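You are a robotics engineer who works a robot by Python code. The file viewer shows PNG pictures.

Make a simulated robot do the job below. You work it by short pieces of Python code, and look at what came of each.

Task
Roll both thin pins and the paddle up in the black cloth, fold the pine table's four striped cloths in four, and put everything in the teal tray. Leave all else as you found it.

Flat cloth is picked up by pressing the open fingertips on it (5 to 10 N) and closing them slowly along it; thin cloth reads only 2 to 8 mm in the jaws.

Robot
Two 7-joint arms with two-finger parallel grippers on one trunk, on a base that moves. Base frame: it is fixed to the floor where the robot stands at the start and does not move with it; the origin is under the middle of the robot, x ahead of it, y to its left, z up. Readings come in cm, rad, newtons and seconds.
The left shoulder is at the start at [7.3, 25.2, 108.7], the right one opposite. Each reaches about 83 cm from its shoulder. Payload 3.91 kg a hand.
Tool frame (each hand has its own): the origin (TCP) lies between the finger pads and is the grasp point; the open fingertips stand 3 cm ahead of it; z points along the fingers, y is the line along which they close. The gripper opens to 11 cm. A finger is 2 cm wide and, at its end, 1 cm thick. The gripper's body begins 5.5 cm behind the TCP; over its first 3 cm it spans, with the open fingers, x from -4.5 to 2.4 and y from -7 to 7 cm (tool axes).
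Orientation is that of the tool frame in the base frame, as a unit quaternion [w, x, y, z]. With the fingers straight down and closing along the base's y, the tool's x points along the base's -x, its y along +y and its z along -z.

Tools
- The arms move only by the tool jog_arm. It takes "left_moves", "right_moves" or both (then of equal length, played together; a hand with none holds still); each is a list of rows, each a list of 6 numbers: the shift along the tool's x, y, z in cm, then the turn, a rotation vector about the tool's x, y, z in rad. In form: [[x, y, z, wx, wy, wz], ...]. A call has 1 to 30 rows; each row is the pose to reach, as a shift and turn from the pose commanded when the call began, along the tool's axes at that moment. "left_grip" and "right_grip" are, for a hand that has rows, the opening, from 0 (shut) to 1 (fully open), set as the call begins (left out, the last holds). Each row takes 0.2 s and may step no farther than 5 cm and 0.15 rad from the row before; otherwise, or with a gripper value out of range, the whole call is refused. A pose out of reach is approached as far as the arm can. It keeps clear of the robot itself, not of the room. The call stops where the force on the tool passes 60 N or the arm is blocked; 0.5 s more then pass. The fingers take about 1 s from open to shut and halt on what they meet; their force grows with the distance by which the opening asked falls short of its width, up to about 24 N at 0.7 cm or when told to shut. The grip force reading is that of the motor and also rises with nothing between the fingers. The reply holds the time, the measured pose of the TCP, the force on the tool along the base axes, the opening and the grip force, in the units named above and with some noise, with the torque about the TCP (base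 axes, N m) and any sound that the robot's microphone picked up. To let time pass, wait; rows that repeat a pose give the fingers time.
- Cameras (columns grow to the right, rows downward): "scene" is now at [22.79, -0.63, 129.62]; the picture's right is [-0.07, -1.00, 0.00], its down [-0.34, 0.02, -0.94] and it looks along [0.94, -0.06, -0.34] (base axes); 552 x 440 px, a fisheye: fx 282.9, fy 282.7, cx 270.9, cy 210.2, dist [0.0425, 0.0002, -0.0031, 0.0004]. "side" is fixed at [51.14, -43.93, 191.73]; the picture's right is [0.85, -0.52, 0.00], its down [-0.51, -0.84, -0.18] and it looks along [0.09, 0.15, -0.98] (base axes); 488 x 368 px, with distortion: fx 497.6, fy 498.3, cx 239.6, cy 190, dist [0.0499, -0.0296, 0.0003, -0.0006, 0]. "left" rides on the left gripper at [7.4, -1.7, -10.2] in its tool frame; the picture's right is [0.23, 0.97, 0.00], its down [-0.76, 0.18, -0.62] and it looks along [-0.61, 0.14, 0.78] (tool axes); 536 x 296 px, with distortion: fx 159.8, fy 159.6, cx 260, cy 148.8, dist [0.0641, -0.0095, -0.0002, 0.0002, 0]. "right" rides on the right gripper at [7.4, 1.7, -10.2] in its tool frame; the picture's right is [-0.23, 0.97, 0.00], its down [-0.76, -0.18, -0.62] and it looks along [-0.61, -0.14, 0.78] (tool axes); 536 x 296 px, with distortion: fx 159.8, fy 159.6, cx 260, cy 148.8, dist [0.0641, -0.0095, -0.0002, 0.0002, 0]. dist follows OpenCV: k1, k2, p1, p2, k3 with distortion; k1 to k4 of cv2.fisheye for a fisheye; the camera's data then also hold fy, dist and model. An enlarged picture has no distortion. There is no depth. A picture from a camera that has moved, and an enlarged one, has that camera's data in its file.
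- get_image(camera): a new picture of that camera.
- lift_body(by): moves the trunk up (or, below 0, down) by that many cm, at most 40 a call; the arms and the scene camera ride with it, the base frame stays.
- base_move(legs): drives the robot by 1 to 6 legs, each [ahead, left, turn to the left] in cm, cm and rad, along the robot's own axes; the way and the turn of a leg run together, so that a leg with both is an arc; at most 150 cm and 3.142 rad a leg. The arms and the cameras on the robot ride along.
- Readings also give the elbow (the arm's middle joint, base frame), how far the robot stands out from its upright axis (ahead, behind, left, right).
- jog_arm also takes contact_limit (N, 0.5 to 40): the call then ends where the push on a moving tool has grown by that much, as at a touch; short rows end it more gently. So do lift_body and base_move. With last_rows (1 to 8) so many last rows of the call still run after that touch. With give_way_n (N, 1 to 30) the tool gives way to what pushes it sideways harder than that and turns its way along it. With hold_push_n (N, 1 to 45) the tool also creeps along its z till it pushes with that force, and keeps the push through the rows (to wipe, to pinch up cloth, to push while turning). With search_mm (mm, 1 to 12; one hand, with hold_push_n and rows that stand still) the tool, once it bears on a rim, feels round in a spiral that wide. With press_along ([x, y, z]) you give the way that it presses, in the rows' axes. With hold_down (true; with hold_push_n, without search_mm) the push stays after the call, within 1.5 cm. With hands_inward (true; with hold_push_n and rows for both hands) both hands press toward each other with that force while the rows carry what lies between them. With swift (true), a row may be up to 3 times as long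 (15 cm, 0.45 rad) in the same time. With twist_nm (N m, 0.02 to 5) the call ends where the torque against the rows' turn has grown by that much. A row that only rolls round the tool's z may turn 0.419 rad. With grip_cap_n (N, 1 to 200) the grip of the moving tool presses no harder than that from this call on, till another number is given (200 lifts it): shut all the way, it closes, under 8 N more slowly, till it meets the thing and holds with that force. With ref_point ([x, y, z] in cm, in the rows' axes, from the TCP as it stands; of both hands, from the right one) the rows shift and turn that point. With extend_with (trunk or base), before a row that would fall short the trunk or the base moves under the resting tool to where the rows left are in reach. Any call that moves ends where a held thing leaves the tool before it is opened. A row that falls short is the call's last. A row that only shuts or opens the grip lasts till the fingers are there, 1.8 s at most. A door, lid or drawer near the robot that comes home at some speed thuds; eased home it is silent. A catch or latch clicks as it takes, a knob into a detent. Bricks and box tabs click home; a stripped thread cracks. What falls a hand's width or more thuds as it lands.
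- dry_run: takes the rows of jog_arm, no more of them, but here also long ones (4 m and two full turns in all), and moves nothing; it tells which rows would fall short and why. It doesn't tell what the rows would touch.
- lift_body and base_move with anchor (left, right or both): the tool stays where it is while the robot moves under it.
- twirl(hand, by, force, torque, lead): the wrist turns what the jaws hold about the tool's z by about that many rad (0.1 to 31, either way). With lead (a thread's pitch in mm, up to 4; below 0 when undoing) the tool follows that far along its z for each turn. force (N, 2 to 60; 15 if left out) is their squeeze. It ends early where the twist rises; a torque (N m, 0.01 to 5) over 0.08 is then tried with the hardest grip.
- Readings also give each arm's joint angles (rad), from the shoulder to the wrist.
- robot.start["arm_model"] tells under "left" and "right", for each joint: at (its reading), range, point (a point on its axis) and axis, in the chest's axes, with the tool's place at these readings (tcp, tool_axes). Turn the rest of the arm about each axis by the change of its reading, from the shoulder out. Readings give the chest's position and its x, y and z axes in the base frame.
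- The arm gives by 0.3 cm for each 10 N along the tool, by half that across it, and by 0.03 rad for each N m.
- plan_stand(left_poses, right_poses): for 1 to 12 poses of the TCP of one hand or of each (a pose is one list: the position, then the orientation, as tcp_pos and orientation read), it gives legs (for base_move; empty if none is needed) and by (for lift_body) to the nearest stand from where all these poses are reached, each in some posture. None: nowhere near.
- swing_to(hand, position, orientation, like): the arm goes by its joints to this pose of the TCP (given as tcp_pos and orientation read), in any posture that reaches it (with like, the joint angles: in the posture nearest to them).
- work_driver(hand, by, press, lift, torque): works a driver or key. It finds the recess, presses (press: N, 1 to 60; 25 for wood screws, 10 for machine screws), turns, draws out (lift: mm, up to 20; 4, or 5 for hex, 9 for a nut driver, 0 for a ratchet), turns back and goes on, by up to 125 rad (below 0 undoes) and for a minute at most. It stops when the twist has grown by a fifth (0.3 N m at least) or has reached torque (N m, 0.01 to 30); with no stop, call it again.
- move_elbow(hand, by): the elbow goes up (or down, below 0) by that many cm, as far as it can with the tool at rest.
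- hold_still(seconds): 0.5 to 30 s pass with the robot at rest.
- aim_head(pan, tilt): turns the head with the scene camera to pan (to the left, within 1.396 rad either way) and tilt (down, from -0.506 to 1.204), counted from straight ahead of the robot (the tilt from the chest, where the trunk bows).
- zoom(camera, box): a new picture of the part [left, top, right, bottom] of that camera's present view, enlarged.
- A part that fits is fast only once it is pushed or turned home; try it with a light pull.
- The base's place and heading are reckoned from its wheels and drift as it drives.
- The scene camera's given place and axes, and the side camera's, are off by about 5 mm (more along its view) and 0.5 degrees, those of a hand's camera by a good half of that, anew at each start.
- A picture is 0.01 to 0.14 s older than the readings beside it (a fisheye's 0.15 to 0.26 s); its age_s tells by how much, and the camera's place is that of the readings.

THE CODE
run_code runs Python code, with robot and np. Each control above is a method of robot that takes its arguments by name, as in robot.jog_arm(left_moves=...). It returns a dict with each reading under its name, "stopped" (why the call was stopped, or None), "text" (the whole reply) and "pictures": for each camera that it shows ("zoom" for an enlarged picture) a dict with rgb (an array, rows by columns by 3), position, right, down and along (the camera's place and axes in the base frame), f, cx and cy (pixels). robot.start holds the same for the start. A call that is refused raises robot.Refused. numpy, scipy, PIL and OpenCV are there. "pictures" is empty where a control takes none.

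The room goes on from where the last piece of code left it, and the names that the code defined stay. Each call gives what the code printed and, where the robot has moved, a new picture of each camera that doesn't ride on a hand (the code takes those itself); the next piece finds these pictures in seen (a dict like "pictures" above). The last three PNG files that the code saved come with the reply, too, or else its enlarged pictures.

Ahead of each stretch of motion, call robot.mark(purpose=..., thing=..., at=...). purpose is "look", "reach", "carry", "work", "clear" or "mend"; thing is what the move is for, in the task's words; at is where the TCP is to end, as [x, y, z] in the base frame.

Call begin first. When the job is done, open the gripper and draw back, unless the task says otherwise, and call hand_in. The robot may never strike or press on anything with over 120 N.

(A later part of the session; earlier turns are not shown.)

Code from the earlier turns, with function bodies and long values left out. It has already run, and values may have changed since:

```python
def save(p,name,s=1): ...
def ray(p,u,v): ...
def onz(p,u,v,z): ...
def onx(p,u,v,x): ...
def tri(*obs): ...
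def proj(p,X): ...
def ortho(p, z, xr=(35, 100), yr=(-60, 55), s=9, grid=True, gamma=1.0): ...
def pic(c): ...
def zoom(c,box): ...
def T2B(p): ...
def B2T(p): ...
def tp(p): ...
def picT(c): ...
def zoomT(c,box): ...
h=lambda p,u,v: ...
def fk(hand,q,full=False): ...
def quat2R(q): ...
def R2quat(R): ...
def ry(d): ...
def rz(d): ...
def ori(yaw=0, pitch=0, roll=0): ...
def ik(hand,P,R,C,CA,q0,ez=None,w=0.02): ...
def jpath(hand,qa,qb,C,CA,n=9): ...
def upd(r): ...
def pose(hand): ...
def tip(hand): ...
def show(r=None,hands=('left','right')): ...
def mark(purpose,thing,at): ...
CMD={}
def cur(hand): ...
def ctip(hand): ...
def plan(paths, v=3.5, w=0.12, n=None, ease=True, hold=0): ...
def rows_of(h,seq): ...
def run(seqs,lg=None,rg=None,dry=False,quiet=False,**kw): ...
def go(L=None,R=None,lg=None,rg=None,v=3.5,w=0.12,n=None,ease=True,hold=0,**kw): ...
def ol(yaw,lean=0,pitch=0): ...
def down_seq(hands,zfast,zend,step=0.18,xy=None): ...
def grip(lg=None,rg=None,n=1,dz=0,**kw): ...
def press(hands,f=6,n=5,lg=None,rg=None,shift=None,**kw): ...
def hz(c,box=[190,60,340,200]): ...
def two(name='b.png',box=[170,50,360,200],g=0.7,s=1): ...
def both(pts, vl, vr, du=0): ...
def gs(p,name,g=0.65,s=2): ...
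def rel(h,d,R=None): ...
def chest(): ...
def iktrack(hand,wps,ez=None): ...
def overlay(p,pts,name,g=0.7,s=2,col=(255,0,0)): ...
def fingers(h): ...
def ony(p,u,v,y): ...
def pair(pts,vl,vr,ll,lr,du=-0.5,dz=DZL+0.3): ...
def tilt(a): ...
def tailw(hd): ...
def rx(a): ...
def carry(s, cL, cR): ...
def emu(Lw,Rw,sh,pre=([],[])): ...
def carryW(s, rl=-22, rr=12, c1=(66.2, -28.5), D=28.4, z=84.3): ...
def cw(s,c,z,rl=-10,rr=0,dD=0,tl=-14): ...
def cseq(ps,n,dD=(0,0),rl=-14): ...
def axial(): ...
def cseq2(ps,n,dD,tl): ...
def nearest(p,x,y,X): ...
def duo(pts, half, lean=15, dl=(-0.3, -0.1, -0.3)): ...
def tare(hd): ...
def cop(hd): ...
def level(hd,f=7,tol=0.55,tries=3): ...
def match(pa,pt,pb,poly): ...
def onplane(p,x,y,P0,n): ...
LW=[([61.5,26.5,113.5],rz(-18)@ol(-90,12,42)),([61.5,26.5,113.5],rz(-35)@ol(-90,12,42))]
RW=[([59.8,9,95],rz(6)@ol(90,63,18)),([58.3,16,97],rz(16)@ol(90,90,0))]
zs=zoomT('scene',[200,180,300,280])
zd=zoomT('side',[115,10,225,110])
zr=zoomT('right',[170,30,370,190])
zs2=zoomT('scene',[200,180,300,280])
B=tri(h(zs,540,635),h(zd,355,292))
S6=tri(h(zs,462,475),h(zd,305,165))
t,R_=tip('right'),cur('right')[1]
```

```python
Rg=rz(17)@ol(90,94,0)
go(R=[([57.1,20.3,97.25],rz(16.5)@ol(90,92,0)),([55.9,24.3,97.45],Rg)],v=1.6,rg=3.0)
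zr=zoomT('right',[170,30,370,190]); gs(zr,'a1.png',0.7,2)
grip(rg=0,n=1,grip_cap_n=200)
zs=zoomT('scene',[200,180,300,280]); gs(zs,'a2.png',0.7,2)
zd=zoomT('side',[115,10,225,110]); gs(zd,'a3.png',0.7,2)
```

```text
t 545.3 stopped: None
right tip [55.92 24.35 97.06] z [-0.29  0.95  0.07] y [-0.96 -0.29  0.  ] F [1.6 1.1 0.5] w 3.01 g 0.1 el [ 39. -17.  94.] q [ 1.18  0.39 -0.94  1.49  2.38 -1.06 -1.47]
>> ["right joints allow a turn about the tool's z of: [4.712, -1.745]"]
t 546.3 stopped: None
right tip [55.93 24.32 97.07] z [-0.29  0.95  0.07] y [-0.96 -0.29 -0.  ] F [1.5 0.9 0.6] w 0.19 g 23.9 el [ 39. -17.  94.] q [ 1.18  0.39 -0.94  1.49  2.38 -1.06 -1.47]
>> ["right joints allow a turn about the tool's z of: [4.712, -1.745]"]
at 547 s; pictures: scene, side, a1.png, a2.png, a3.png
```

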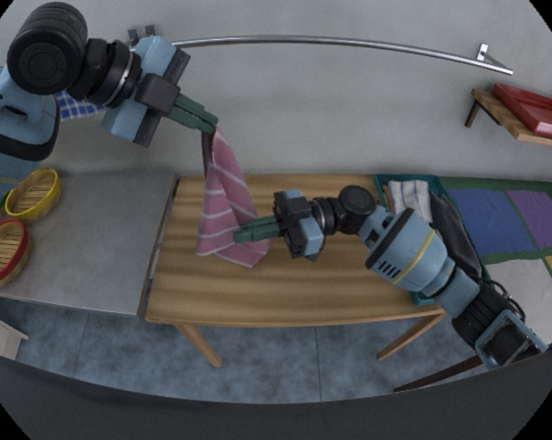

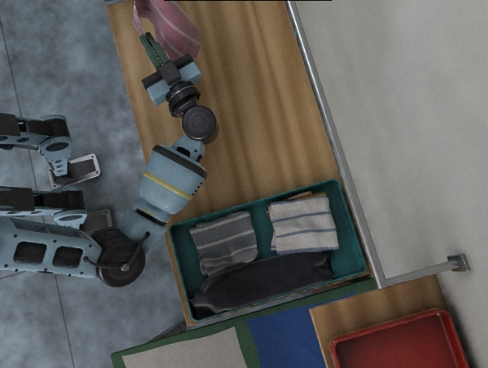

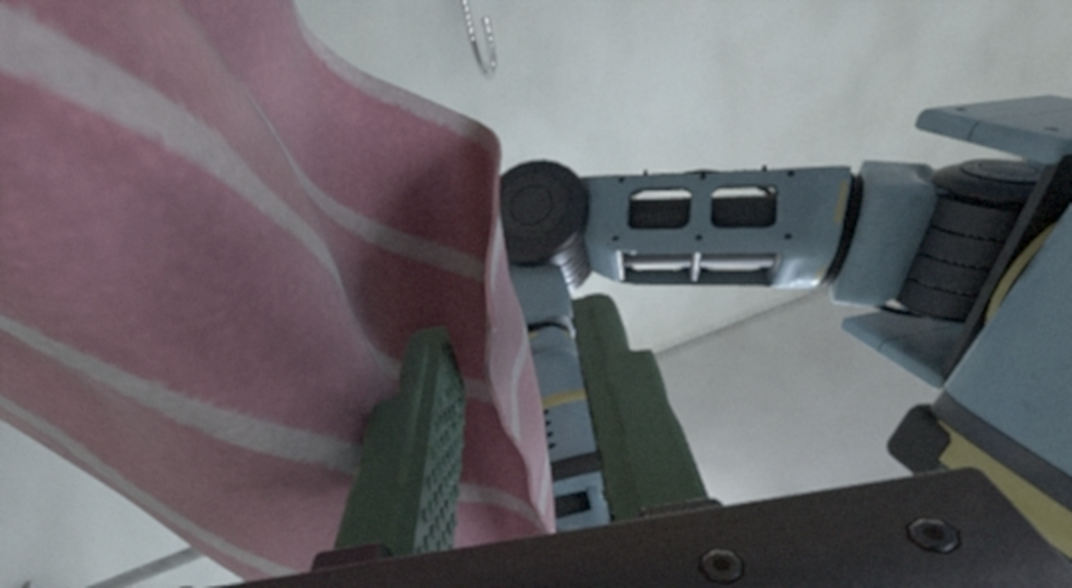

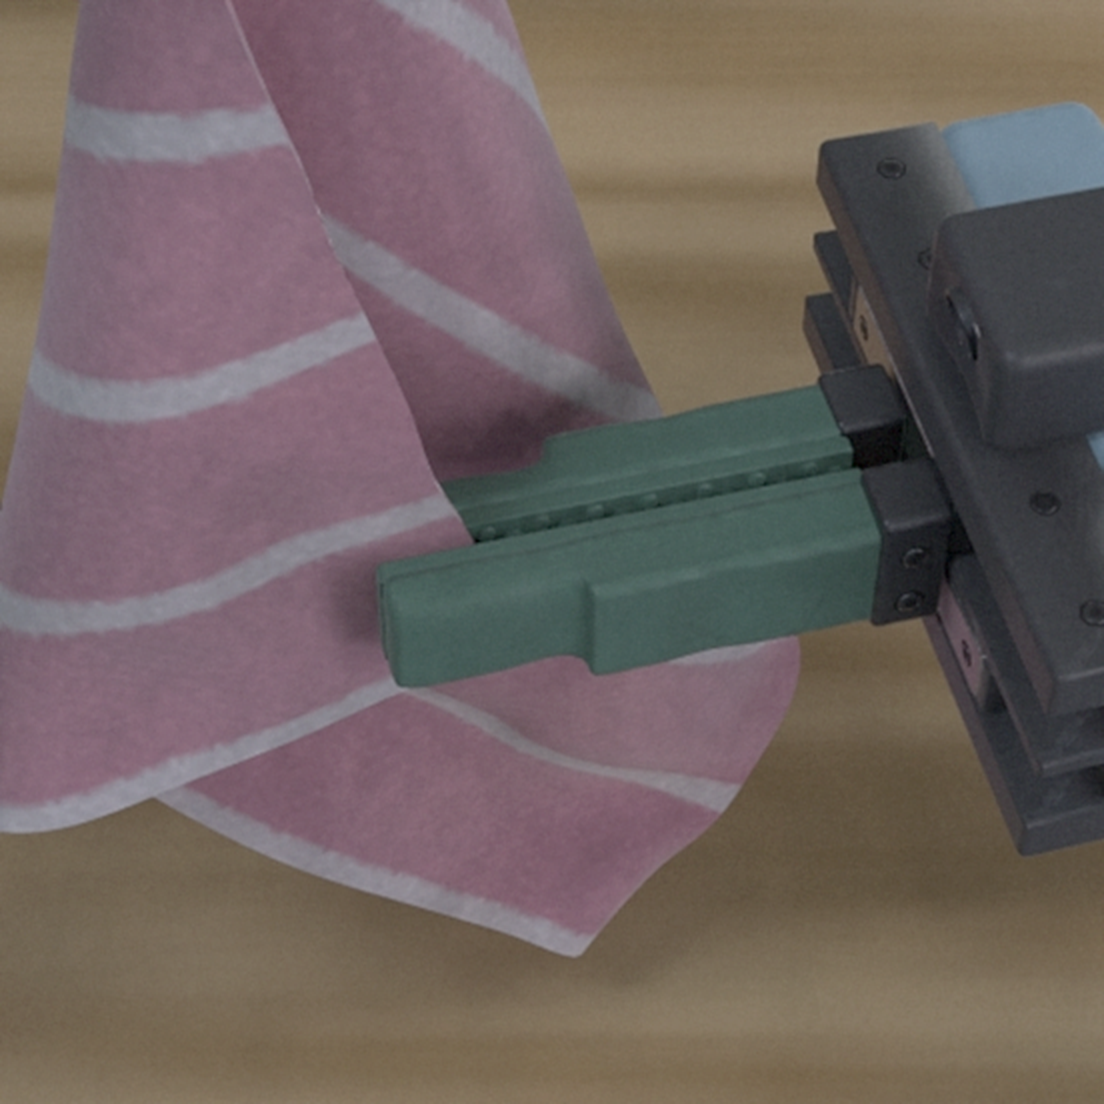

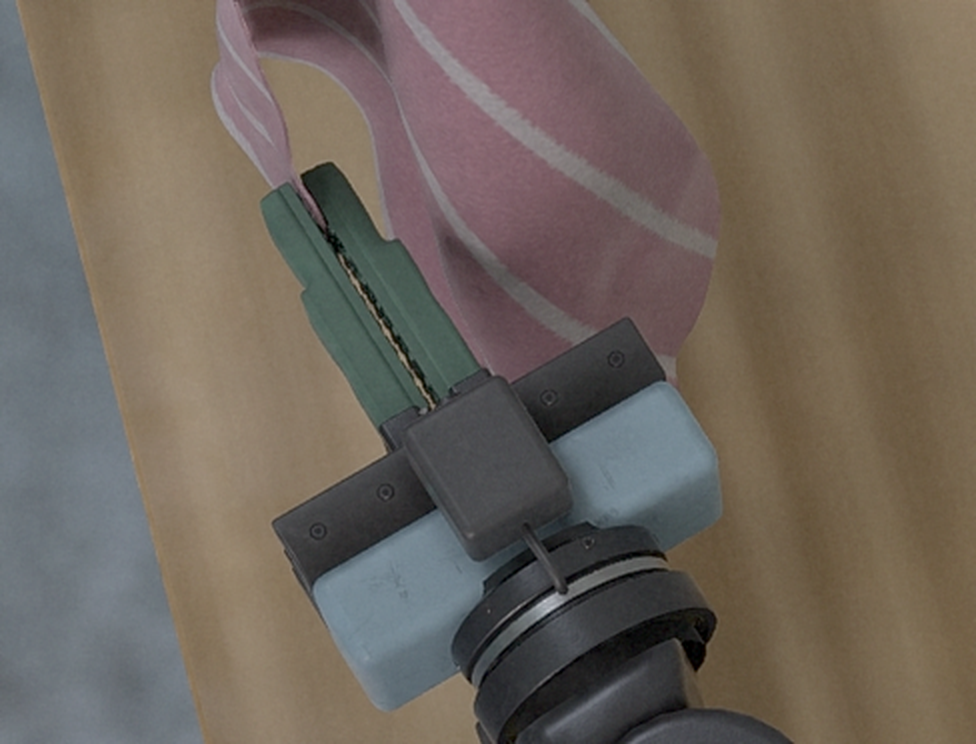

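```python
LW=[([60,26,113.3],rz(-22)@ol(-90,14,37)),([57.3,24.3,112],rz(-9)@ol(-90,17,27)),([54.5,21.4,109.2],ol(-90,19,18))]
RW=[([55.8,16.3,99.6],rz(10)@ol(90,68,5)),([55.3,8.0,104.8],rz(4)@ol(90,40,12)),([54.8,2.5,109.5],ol(90,15,18))]
sq=plan({'left':LW,'right':RW},2.4,0.11)
print([round(float(np.linalg.norm(a[0]+3*a[1][:,2]-b[0]-3*b[1][:,2])),1) for a,b in zip(sq['left'],sq['right'])])
r=run(sq,dry=True)
if 'every row is in reach' in r['text']:
    mark('work','pink striped cloth',RW[-1][0])
    run(sq)
    zs=zoomT('scene',[190,150,400,330]); gs(zs,'a1.png',0.7,2)
    two('a3.png')
```

```text
[17.1, 17.1, 17.1, 17.1, 17.3, 17.4, 17.5, 17.6, 17.7, 17.9, 18.2, 18.4, 18.6, 18.8, 18.9]
every row is in reach
t 550.0 stopped: None
left tip [ 54.41  21.31 108.78] z [ 0.29 -0.32 -0.9 ] y [ 0.95 -0.01  0.31] F [ 0.2 -0.6  0.5] w 0.19 g 24.1 el [ 48.  55. 114.] q [ 1.89  0.44 -1.02  2.09  1.41 -1.73 -0.07]
right tip [ 54.87   2.53 109.28] z [ 0.3   0.25 -0.92] y [-0.95  0.   -0.31] F [ 1.2  0.6 -0.9] w 0.19 g 23.3 el [ 40. -31. 119.] q [ 2.08  0.88 -1.19  2.18  1.64 -1.58 -0.28]
>> ["left joints allow a turn about the tool's z of: [2.967, -3.142]", "right joints allow a turn about the tool's z of: [3.316, -2.618]"]
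at 551 s; pictures: scene, side, a1.png, a3.png
```

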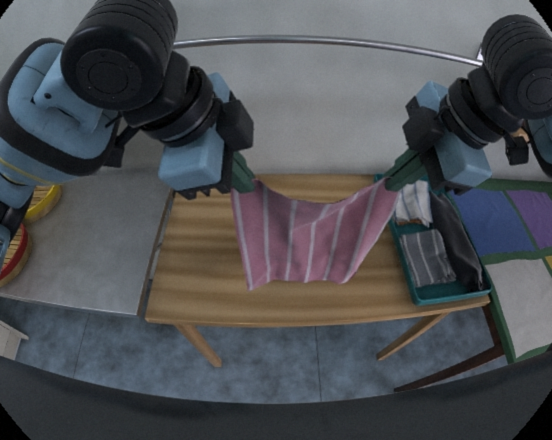

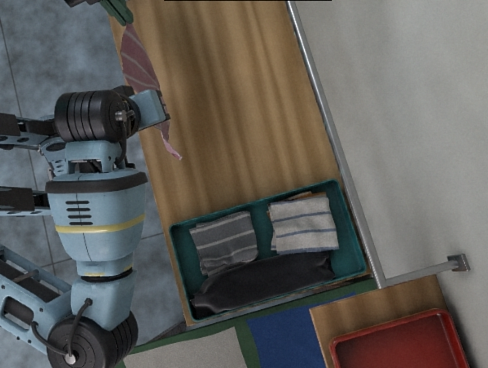

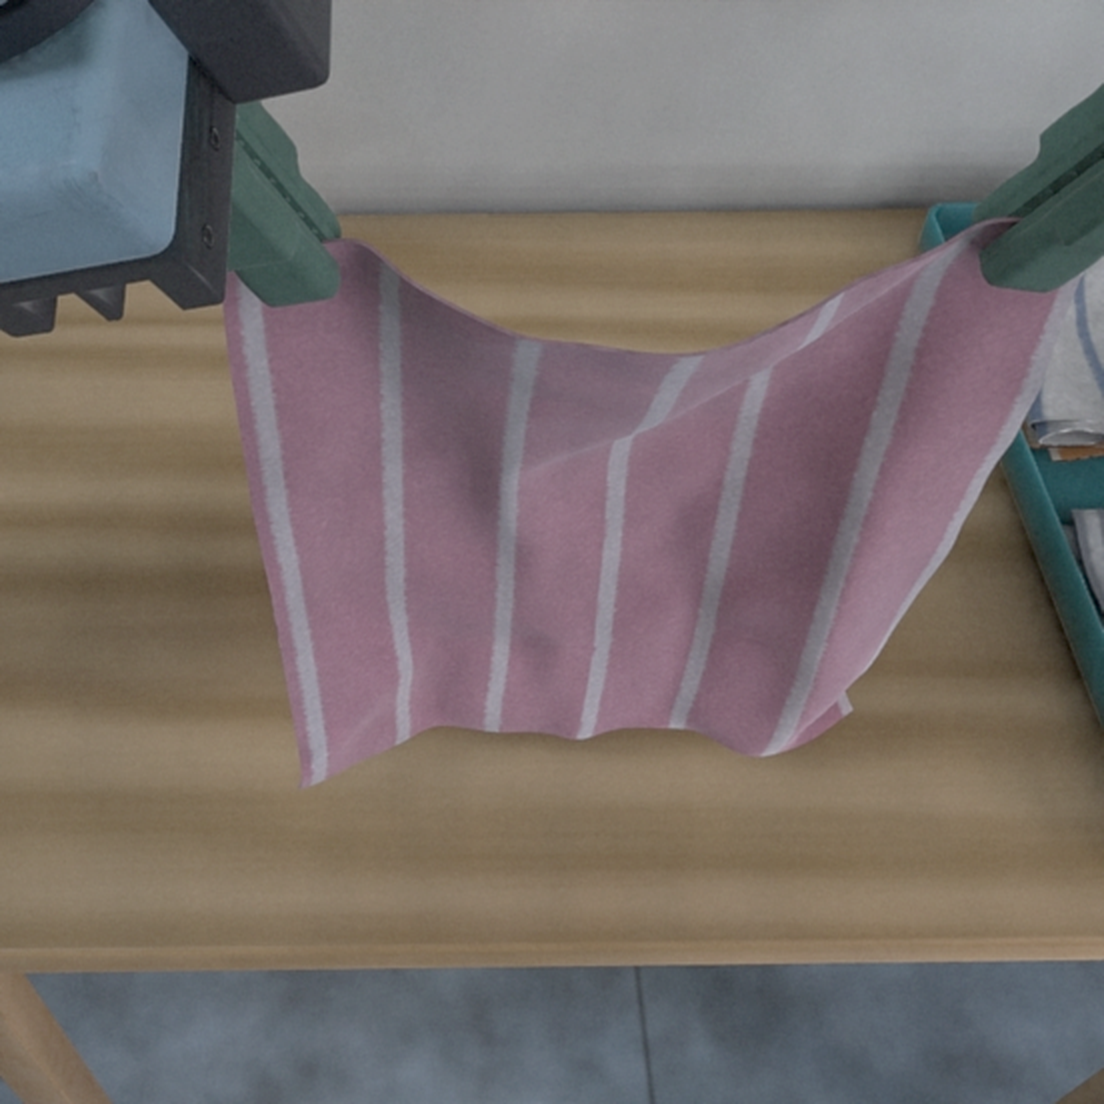

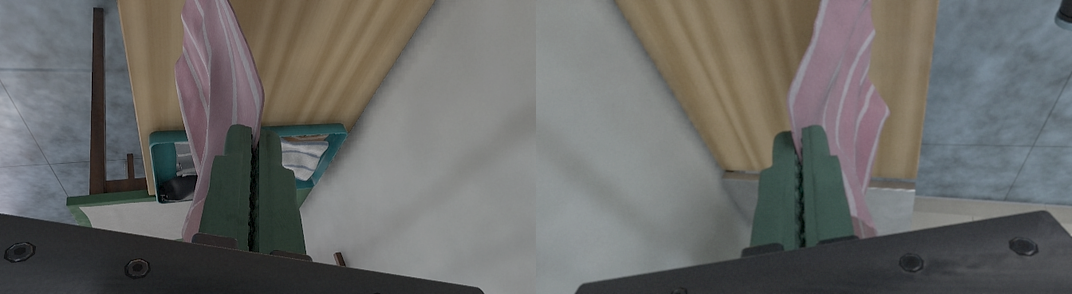

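```python
zs=zoomT('scene',[220,170,400,320]); gs(zs,'a1.png',0.7,2)
zd=zoomT('side',[110,40,230,190]); gs(zd,'a2.png',0.7,2)
```

```text
at 552 s; pictures: a1.png, a2.png
```

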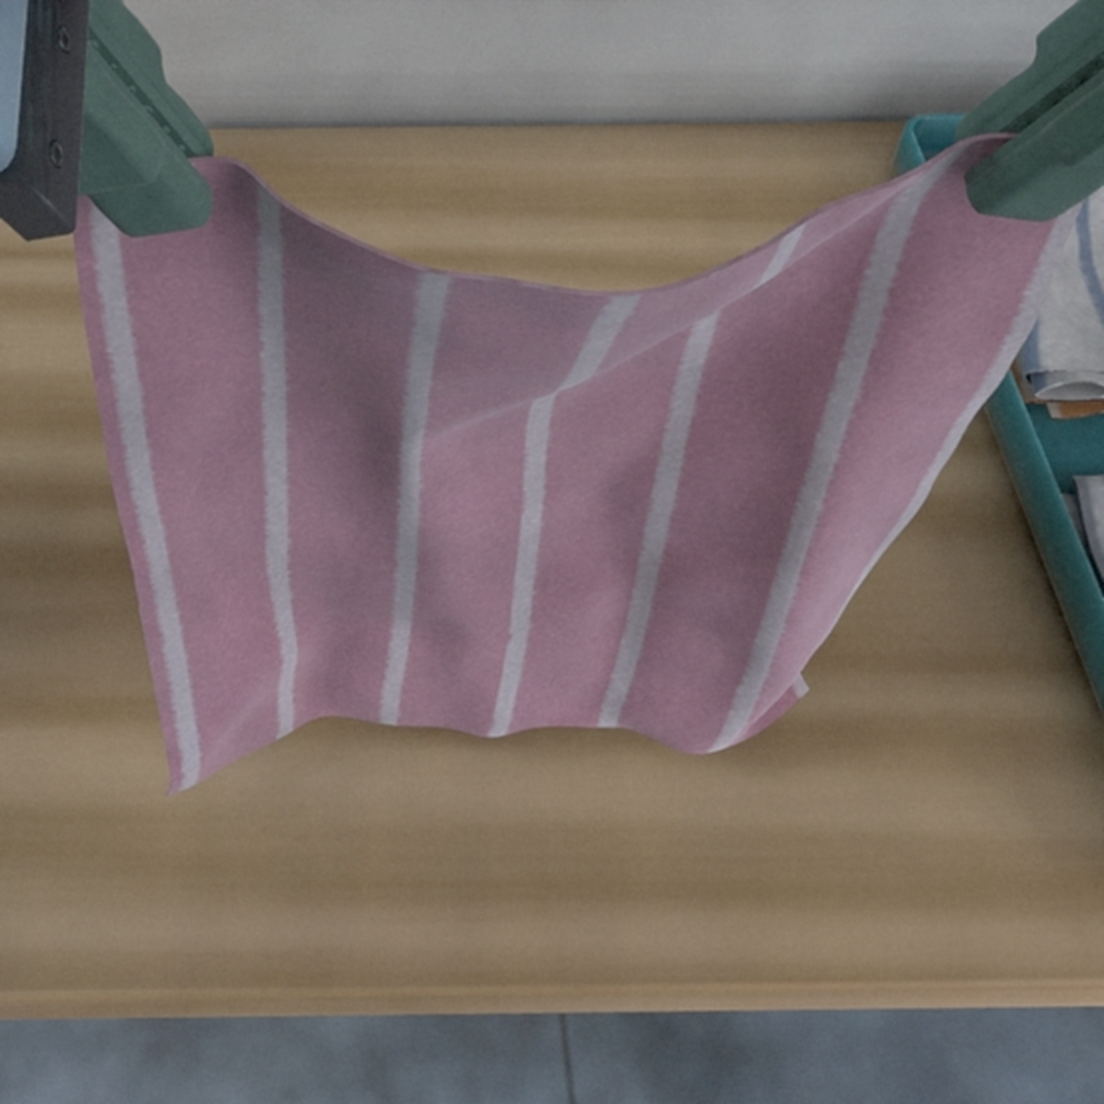

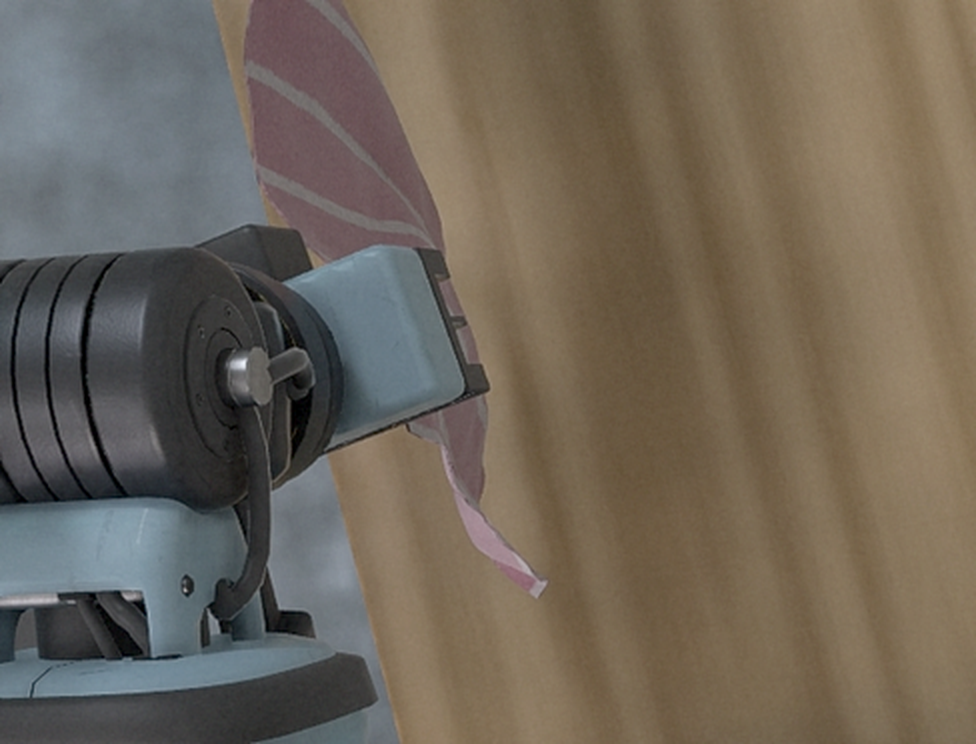

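```python
print('D',tri(h(zs,808,692),h(zd,537,599)))
for z in (80,81,82): print(z,[onz(*h(zs,x,y),z).round(1) for x,y in [(168,796),(285,735),(390,724),(500,737),(610,727),(715,753),(808,692)]])
```

```text
D (array([55.57,  0.64, 83.29]), [0.1, 0.1])
80 [array([53.4, 23. , 80. ]), array([55.7, 18.9, 80. ]), array([56.1, 15.1, 80. ]), array([55.6, 11.1, 80. ]), array([56. ,  7.1, 80. ]), array([55. ,  3.4, 80. ]), array([57.4, -0.5, 80. ])]
81 [array([52.9, 23. , 81. ]), array([55.2, 18.9, 81. ]), array([55.6, 15.1, 81. ]), array([55.1, 11.2, 81. ]), array([55.5,  7.3, 81. ]), array([54.5,  3.7, 81. ]), array([56.9, -0.1, 81. ])]
82 [array([52.4, 22.9, 82. ]), array([54.7, 18.9, 82. ]), array([55.1, 15.2, 82. ]), array([54.6, 11.4, 82. ]), array([55. ,  7.5, 82. ]), array([54.,  4., 82.]), array([56.3,  0.2, 82. ])]
at 552 s; pictures: none, as the robot has not moved
```

```python
def duo2(pts,half,dl=(-0.3,-0.1,-0.3)):
    return dict(L=[([u+dl[0],vc+half+dl[1],z+dl[2]],ol(-90,18,p)) for u,vc,z,p in pts],R=[([u,vc-half,z],ol(90,15,p)) for u,vc,z,p in pts])
D=duo2([(53.8,11.8,106.2,18),(57.3,11.6,104.3,16),(63,11.5,99.5,14),(73.3,11.5,88.8,12)],10.05)
mark('work','pink striped cloth',D['R'][-1][0])
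go(**D,v=2.1,w=0.12)
zs=zoomT('scene',[210,170,400,320]); gs(zs,'a1.png',0.7,2)
pd=picT('side')
save(np.hstack([ortho(zs,78.3,(46,80),(-8,30),16,gamma=0.7),ortho(pd,78.3,(46,80),(-8,30),16,gamma=0.7)]),'a2.png')
```

```text
t 555.7 stopped: None
left tip [72.85 21.33 88.07] z [ 0.2  -0.3  -0.93] y [ 0.98 -0.    0.21] F [-0.1 -0.7  0.5] w 0.19 g 24.0 el [ 47.  50. 105.] q [ 1.64  0.28 -1.19  1.28  1.19 -1.35 -0.7 ]
right tip [73.27  1.43 88.45] z [ 0.2   0.26 -0.94] y [-0.98 -0.   -0.21] F [ 1.   0.7 -0.7] w 0.19 g 23.7 el [ 45. -23. 109.] q [ 1.76  0.61 -1.38  1.4   1.41 -1.25 -0.84]
>> ["left joints allow a turn about the tool's z of: [2.269, -4.189]", "right joints allow a turn about the tool's z of: [3.84, -2.094]"]
at 556 s; pictures: scene, side, a1.png, a2.png
```

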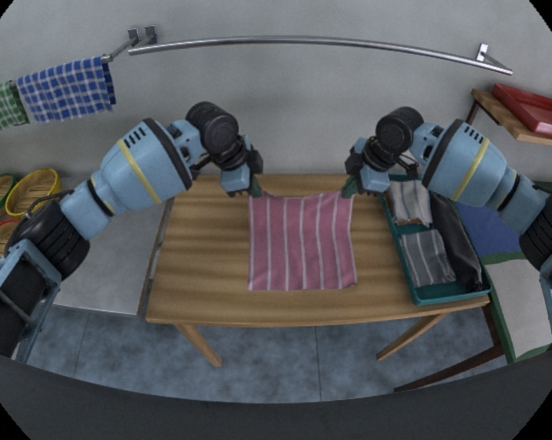

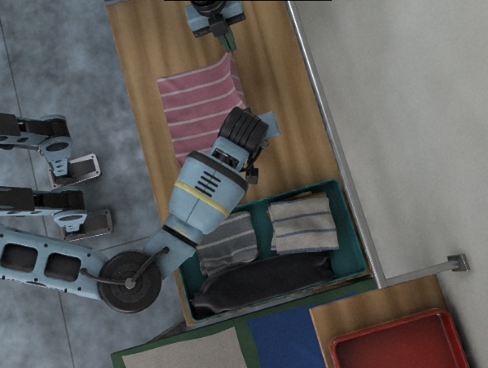

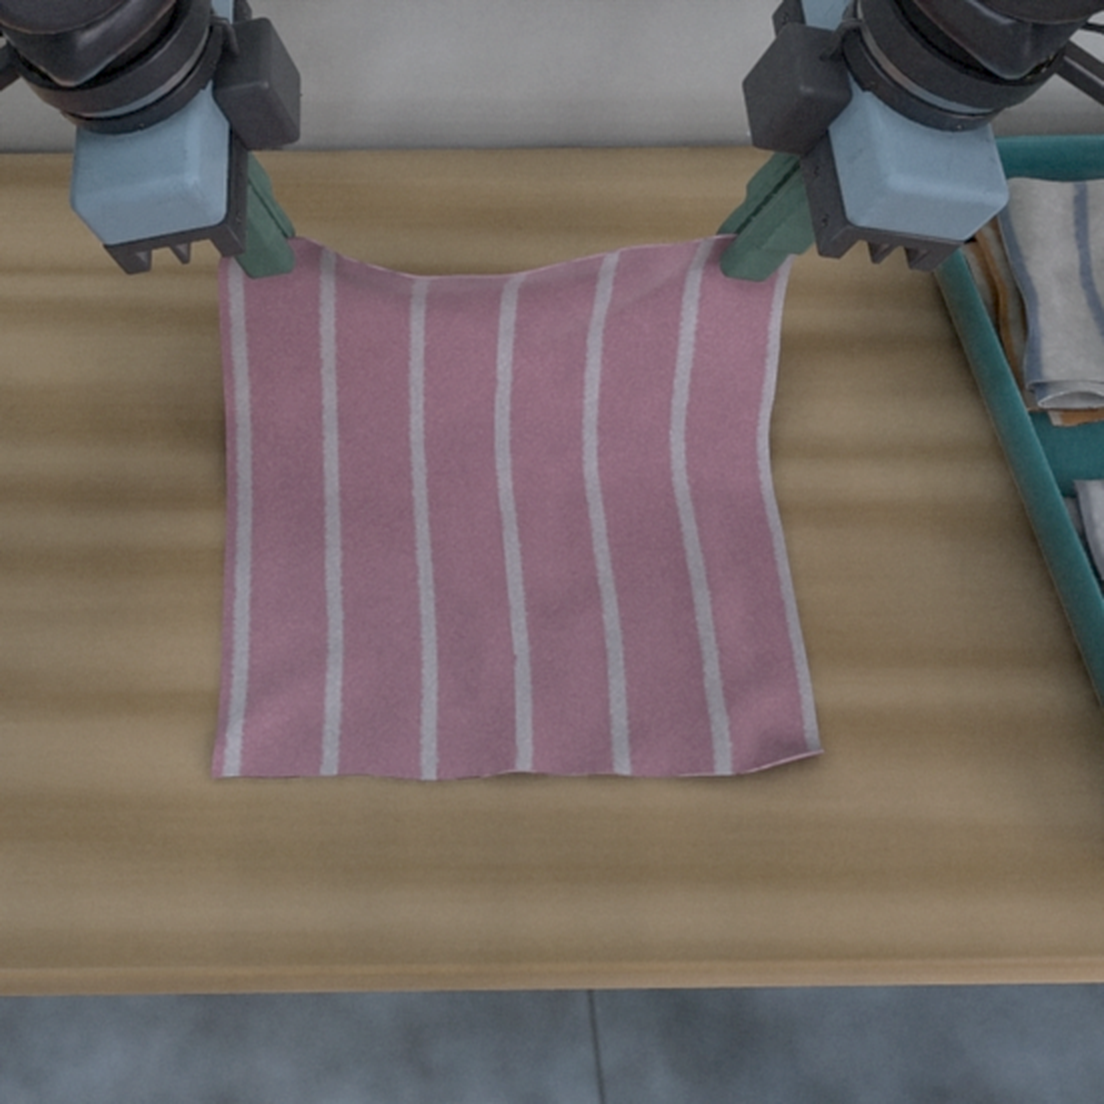

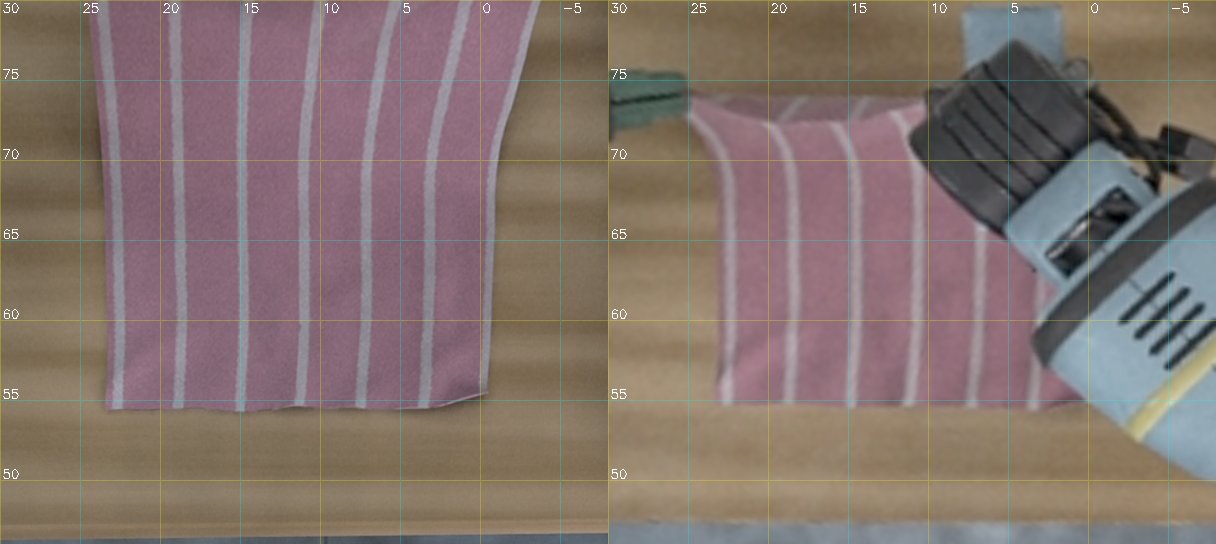

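```python
D=duo2([(66.5,11.5,87.8,24),(60.4,11.5,84.8,40),(57.3,11.5,81.8,52),(56.5,11.5,80.35,55)],10.1,dl=(0.2,0.0,-0.25))
mark('work','pink striped cloth',D['R'][-1][0])
go(**D,v=2.2,w=0.12)
zs=zoomT('scene',[210,190,400,320]); gs(zs,'a1.png',0.7,2)
zd=zoomT('side',[120,40,270,200]); 
save(np.hstack([ortho(zs,78.6,(46,80),(-8,30),16,gamma=0.7),ortho(zd,78.6,(46,80),(-8,30),16,gamma=0.7)]),'a2.png')
two('a3.png')
```

```text
t 558.4 stopped: None
left tip [56.5  21.64 79.72] z [ 0.77 -0.31 -0.55] y [ 0.58 -0.    0.82] F [ 0.1 -1.1  1. ] w 0.19 g 23.9 el [37. 59. 94.] q [ 1.18  0.57 -1.55  2.12 -0.19 -1.23 -0.02]
right tip [56.39  1.36 80.03] z [ 0.79  0.26 -0.56] y [-0.58 -0.   -0.82] F [ 1.1  0.7 -1.1] w 0.19 g 23.6 el [ 31. -33. 101.] q [ 1.18  0.98 -1.56  2.26 -0.22 -1.02  0.06]
>> ["left joints allow a turn about the tool's z of: [4.014, -3.316]", "right joints allow a turn about the tool's z of: [4.712, -3.665]"]
at 558 s; pictures: scene, side, a1.png, a2.png, a3.png
```

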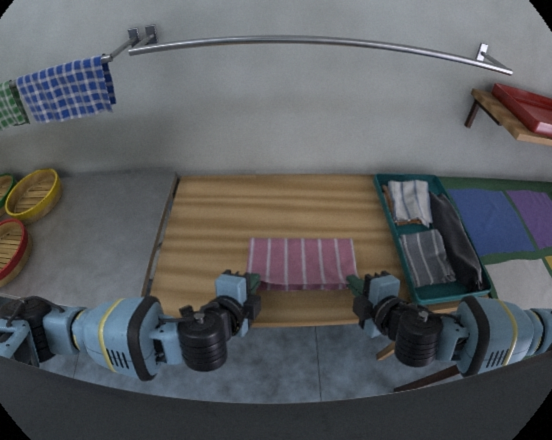

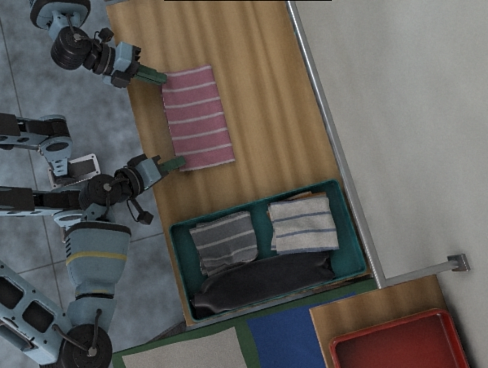

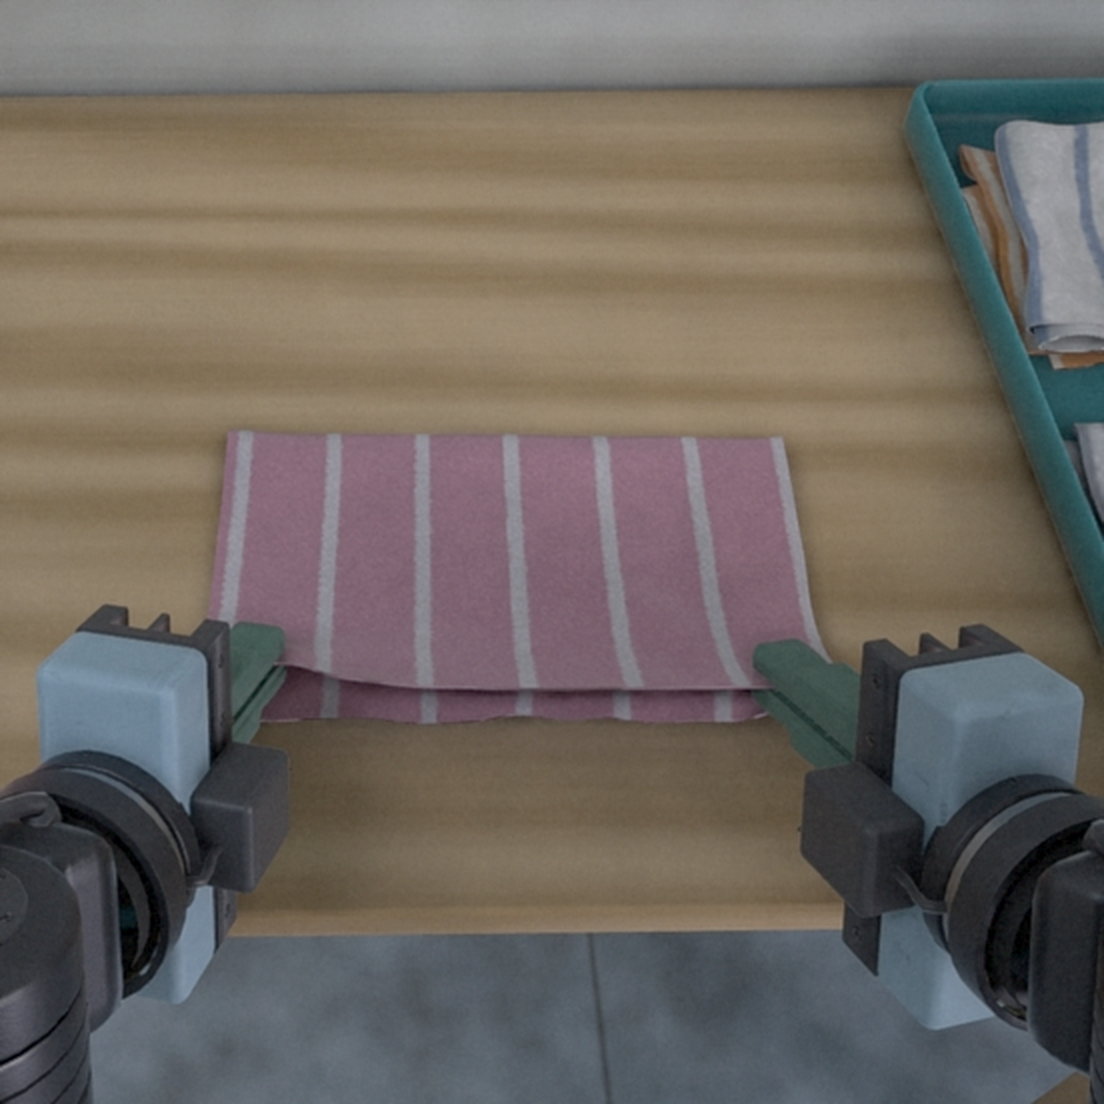

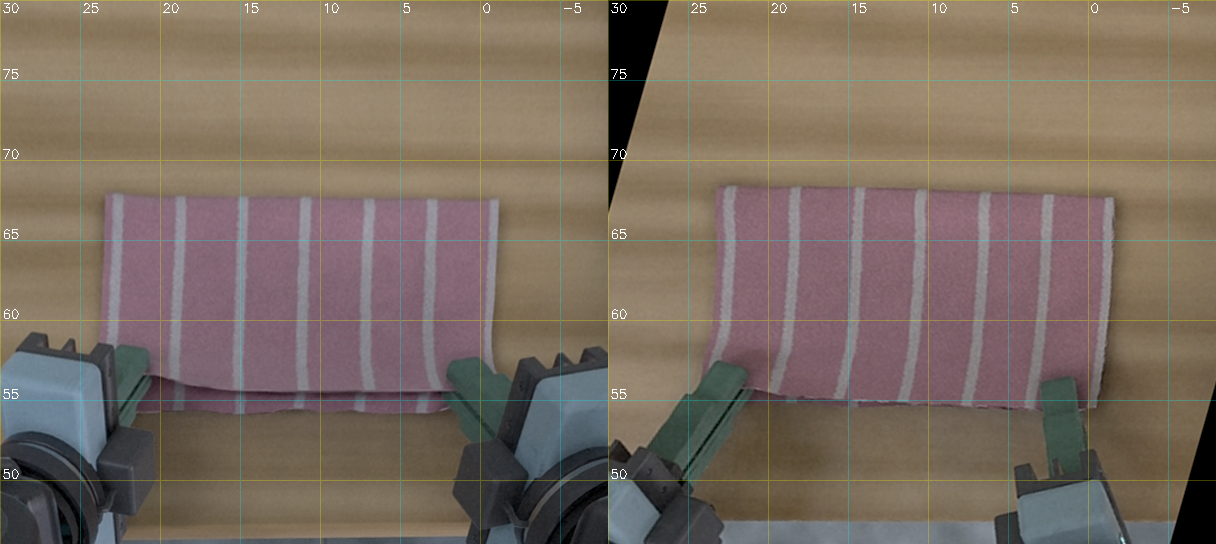

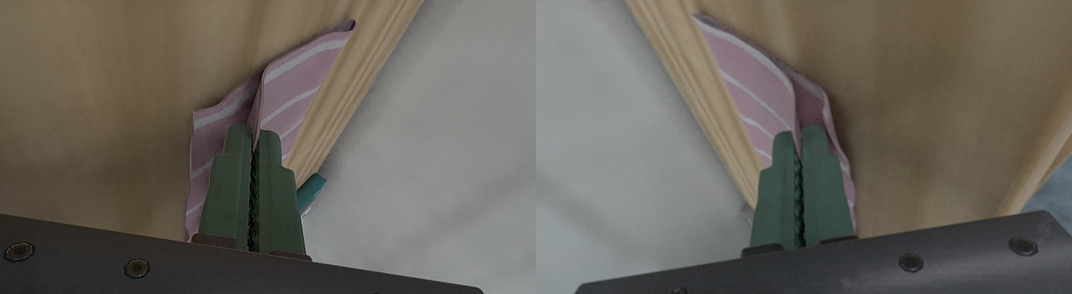

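```python
mark('clear','pink striped cloth',[52.8,1.4,81])
grip(lg=1.3,rg=1.3,dz=0.3)
go(L=[rel('left',[-4.8,0.3,0.9])],R=[rel('right',[-3.8,0,0.9])],v=2,ease=False)
mark('reach','pink striped cloth',[61.2,11.3,82.3])
go(R=[([53.8,3.6,85.5],ol(68,13,42)),([58.6,9.5,86],ol(19,7,12)),([61.2,11.3,82.3],ol(-1,5))],L=[rel('left',[-1,2.5,2.5]),rel('left',[-2,7,5]),rel('left',[-2.2,8,5.5])],v=3,w=0.135,rg=7.2)
pr=picT('right'); gs(pr,'a1.png',0.7,2)
zs=zoomT('scene',[210,190,400,320]); 
save(np.hstack([ortho(zs,78.6,(46,80),(-8,30),16,gamma=0.7),ortho(pr,78.6,(46,80),(-8,30),16,gamma=0.7)]),'a2.png')
```

```text
t 559.0 stopped: None
left tip [56.5  21.64 80.  ] z [ 0.77 -0.31 -0.55] y [ 0.58 -0.    0.81] F [ 0.2 -1.2  0.8] w 1.3 g 0.1 el [37. 59. 94.] q [ 1.18  0.57 -1.55  2.13 -0.18 -1.24 -0.02]
right tip [56.41  1.4  80.33] z [ 0.79  0.26 -0.56] y [-0.58 -0.   -0.82] F [ 1.1  0.7 -0.9] w 1.3 g 0.0 el [ 31. -33. 101.] q [ 1.19  0.98 -1.55  2.27 -0.21 -1.03  0.05]
>> ["left joints allow a turn about the tool's z of: [4.014, -3.316]", "right joints allow a turn about the tool's z of: [4.712, -3.665]"]
t 560.1 stopped: None
left tip [51.75 21.96 80.88] z [ 0.78 -0.31 -0.55] y [ 0.58 -0.    0.82] F [ 0.3 -1.1  0.6] w 1.3 g 0.2 el [35. 60. 93.] q [ 1.11  0.59 -1.58  2.26 -0.27 -1.35 -0.03]
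right tip [52.61  1.36 81.29] z [ 0.79  0.26 -0.56] y [-0.58 -0.   -0.82] F [ 1.5  0.6 -1.3] w 1.3 g 0.0 el [ 29. -34. 101.] q [ 1.12  1.02 -1.56  2.38 -0.28 -1.11  0.06]
>> ["left joints allow a turn about the tool's z of: [4.014, -3.491]", "right joints allow a turn about the tool's z of: [4.712, -3.665]"]
t 563.2 stopped: None
left tip [49.99 28.81 85.8 ] z [ 0.78 -0.31 -0.55] y [ 0.58 -0.    0.82] F [ 0.3 -1.3  1. ] w 1.3 g 0.0 el [33. 66. 98.] q [ 1.15  0.84 -1.54  2.51 -0.2  -1.35 -0.04]
right tip [59.24 10.12 85.16] z [ 0.25  0.02 -0.97] y [-0.22  0.97 -0.04] F [ 1.   0.7 -1.1] w 7.22 g 0.1 el [ 42. -17.  96.] q [ 1.29  0.38 -1.02  1.91  0.75 -1.85  0.92]
>> ['left hand out of reach, approached as far as the arm can: row 13 (row 13: joint 4 at its end (1 is at the shoulder); short by 0.6 cm and 0.0 rad)', "left joints allow a turn about the tool's z of: [3.84, -4.363]", "right joints allow a turn about the tool's z of: [2.269, -4.363]"]
at 563 s; pictures: scene, side, a1.png, a2.png
```

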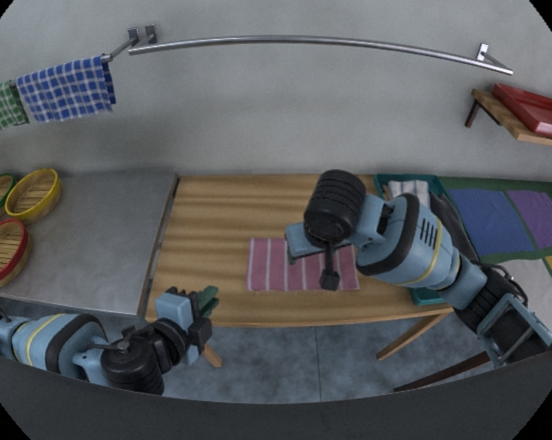

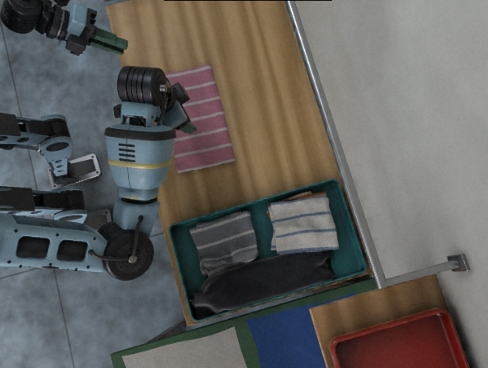

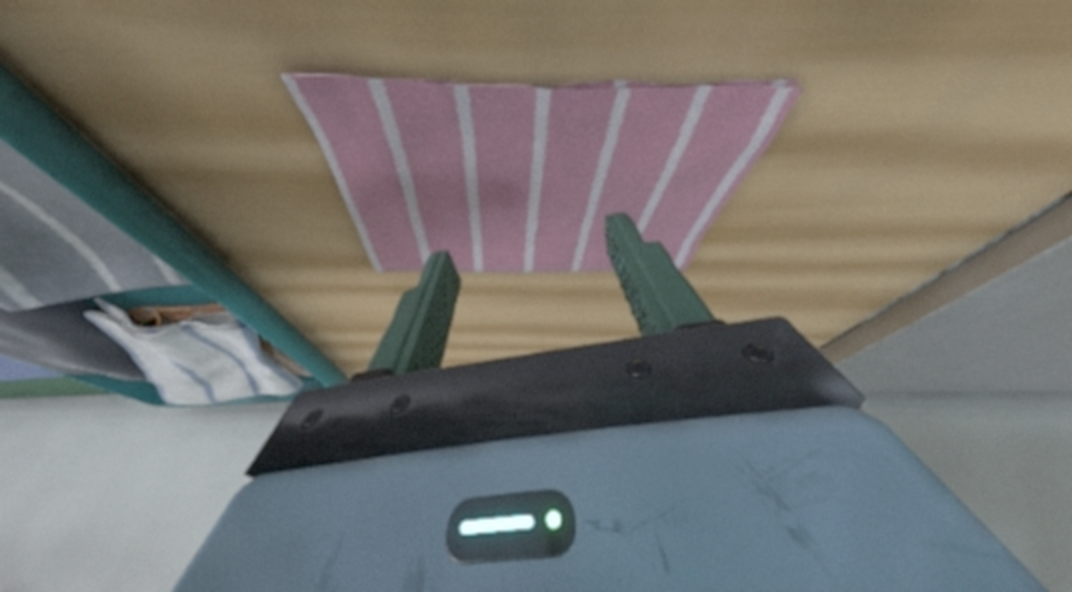

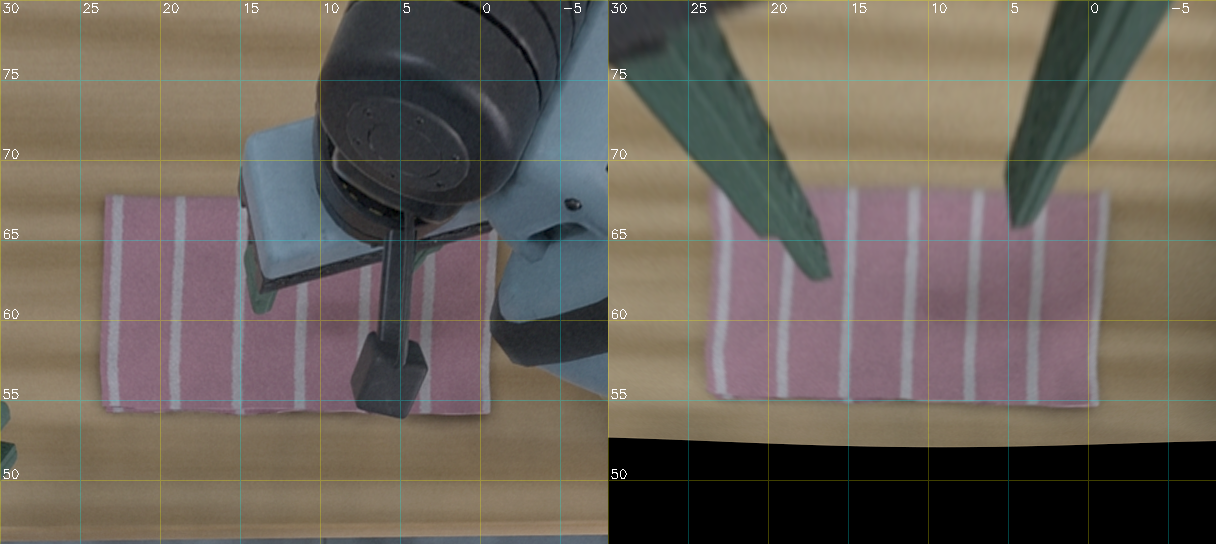

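```python
CMD.clear()
mark('reach','pink striped cloth',[61.1,11.45,78.5])
go(R=[([60.8,11.3,82],ol(0,6)),([61.1,11.45,79.1],ol(-1,5))],v=2)
tare('right')
press(['right'],7,5)
ok=level('right')
if ok:
    mark('work','pink striped cloth',[61.1,11.45,78.5])
    press(['right'],7,8,rg=0,grip_cap_n=200)
gs(picT('right'),'a1.png',0.7,2)
```

```text
t 564.8 stopped: None
right tip [61.09 11.39 79.09] z [ 0.09 -0.   -1.  ] y [ 0.01  1.   -0.  ] F [ 0.6  0.7 -0.7] w 7.22 g 0.0 el [ 42. -14.  96.] q [ 1.28  0.29 -1.05  1.61  0.8  -1.77  1.04]
>> ["right joints allow a turn about the tool's z of: [2.443, -4.363]"]
t 566.0 stopped: None
right tip [61.12 11.42 78.43] z [ 0.09 -0.   -1.  ] y [ 0.01  1.   -0.  ] F [-0.1 -0.5  8.1] w 7.22 g 0.1 el [ 42. -14.  95.] q [ 1.28  0.28 -1.05  1.59  0.78 -1.75  1.04]
>> ["right joints allow a turn about the tool's z of: [2.618, -4.363]"]
cop -0.29 [-0.7 -1.2  8.8]
t 569.2 stopped: None
right tip [61.18 11.54 78.42] z [ 0.09 -0.   -1.  ] y [ 0.01  1.   -0.  ] F [0.2 3.  7. ] w 0.91 g 24.1 el [ 42. -14.  95.] q [ 1.28  0.28 -1.05  1.59  0.78 -1.75  1.03]
>> ["right joints allow a turn about the tool's z of: [2.618, -4.363]"]
at 569 s; pictures: scene, side, a1.png
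```

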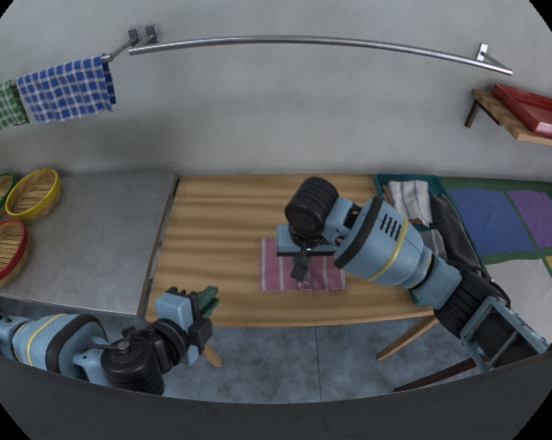

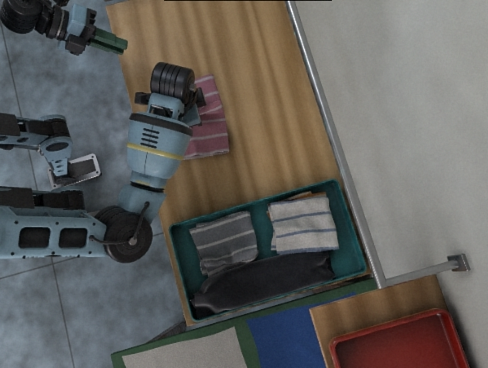

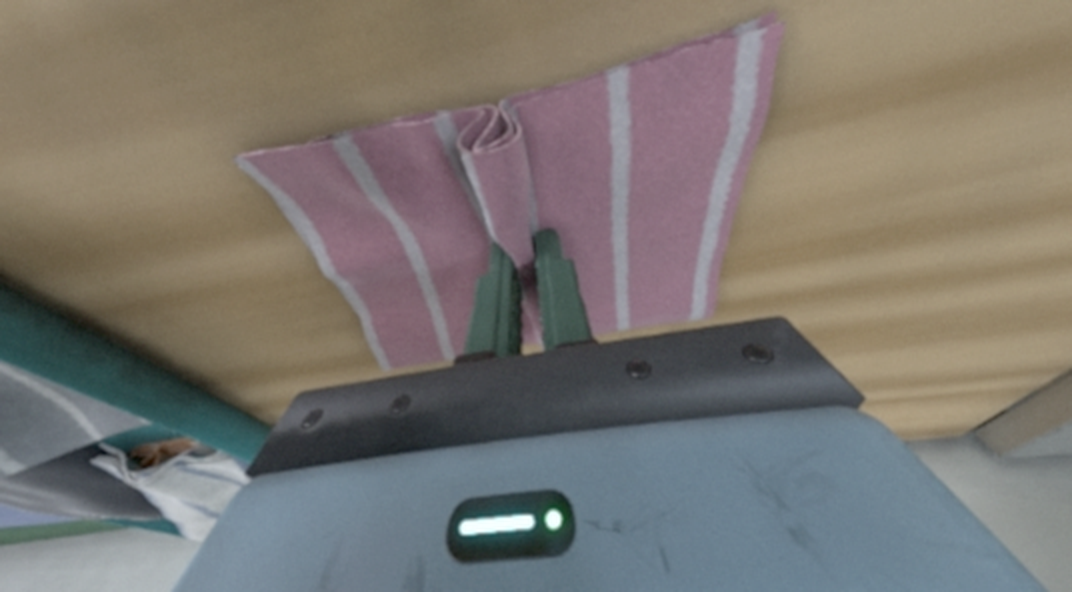

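```python
zr=zoomT('right',[205,35,305,135]); gs(zr,'a1.png',0.6,2)
zs=zoomT('scene',[280,255,330,305]); gs(zs,'a2.png',0.6,2)
```

```text
at 569 s; pictures: a1.png, a2.png
```

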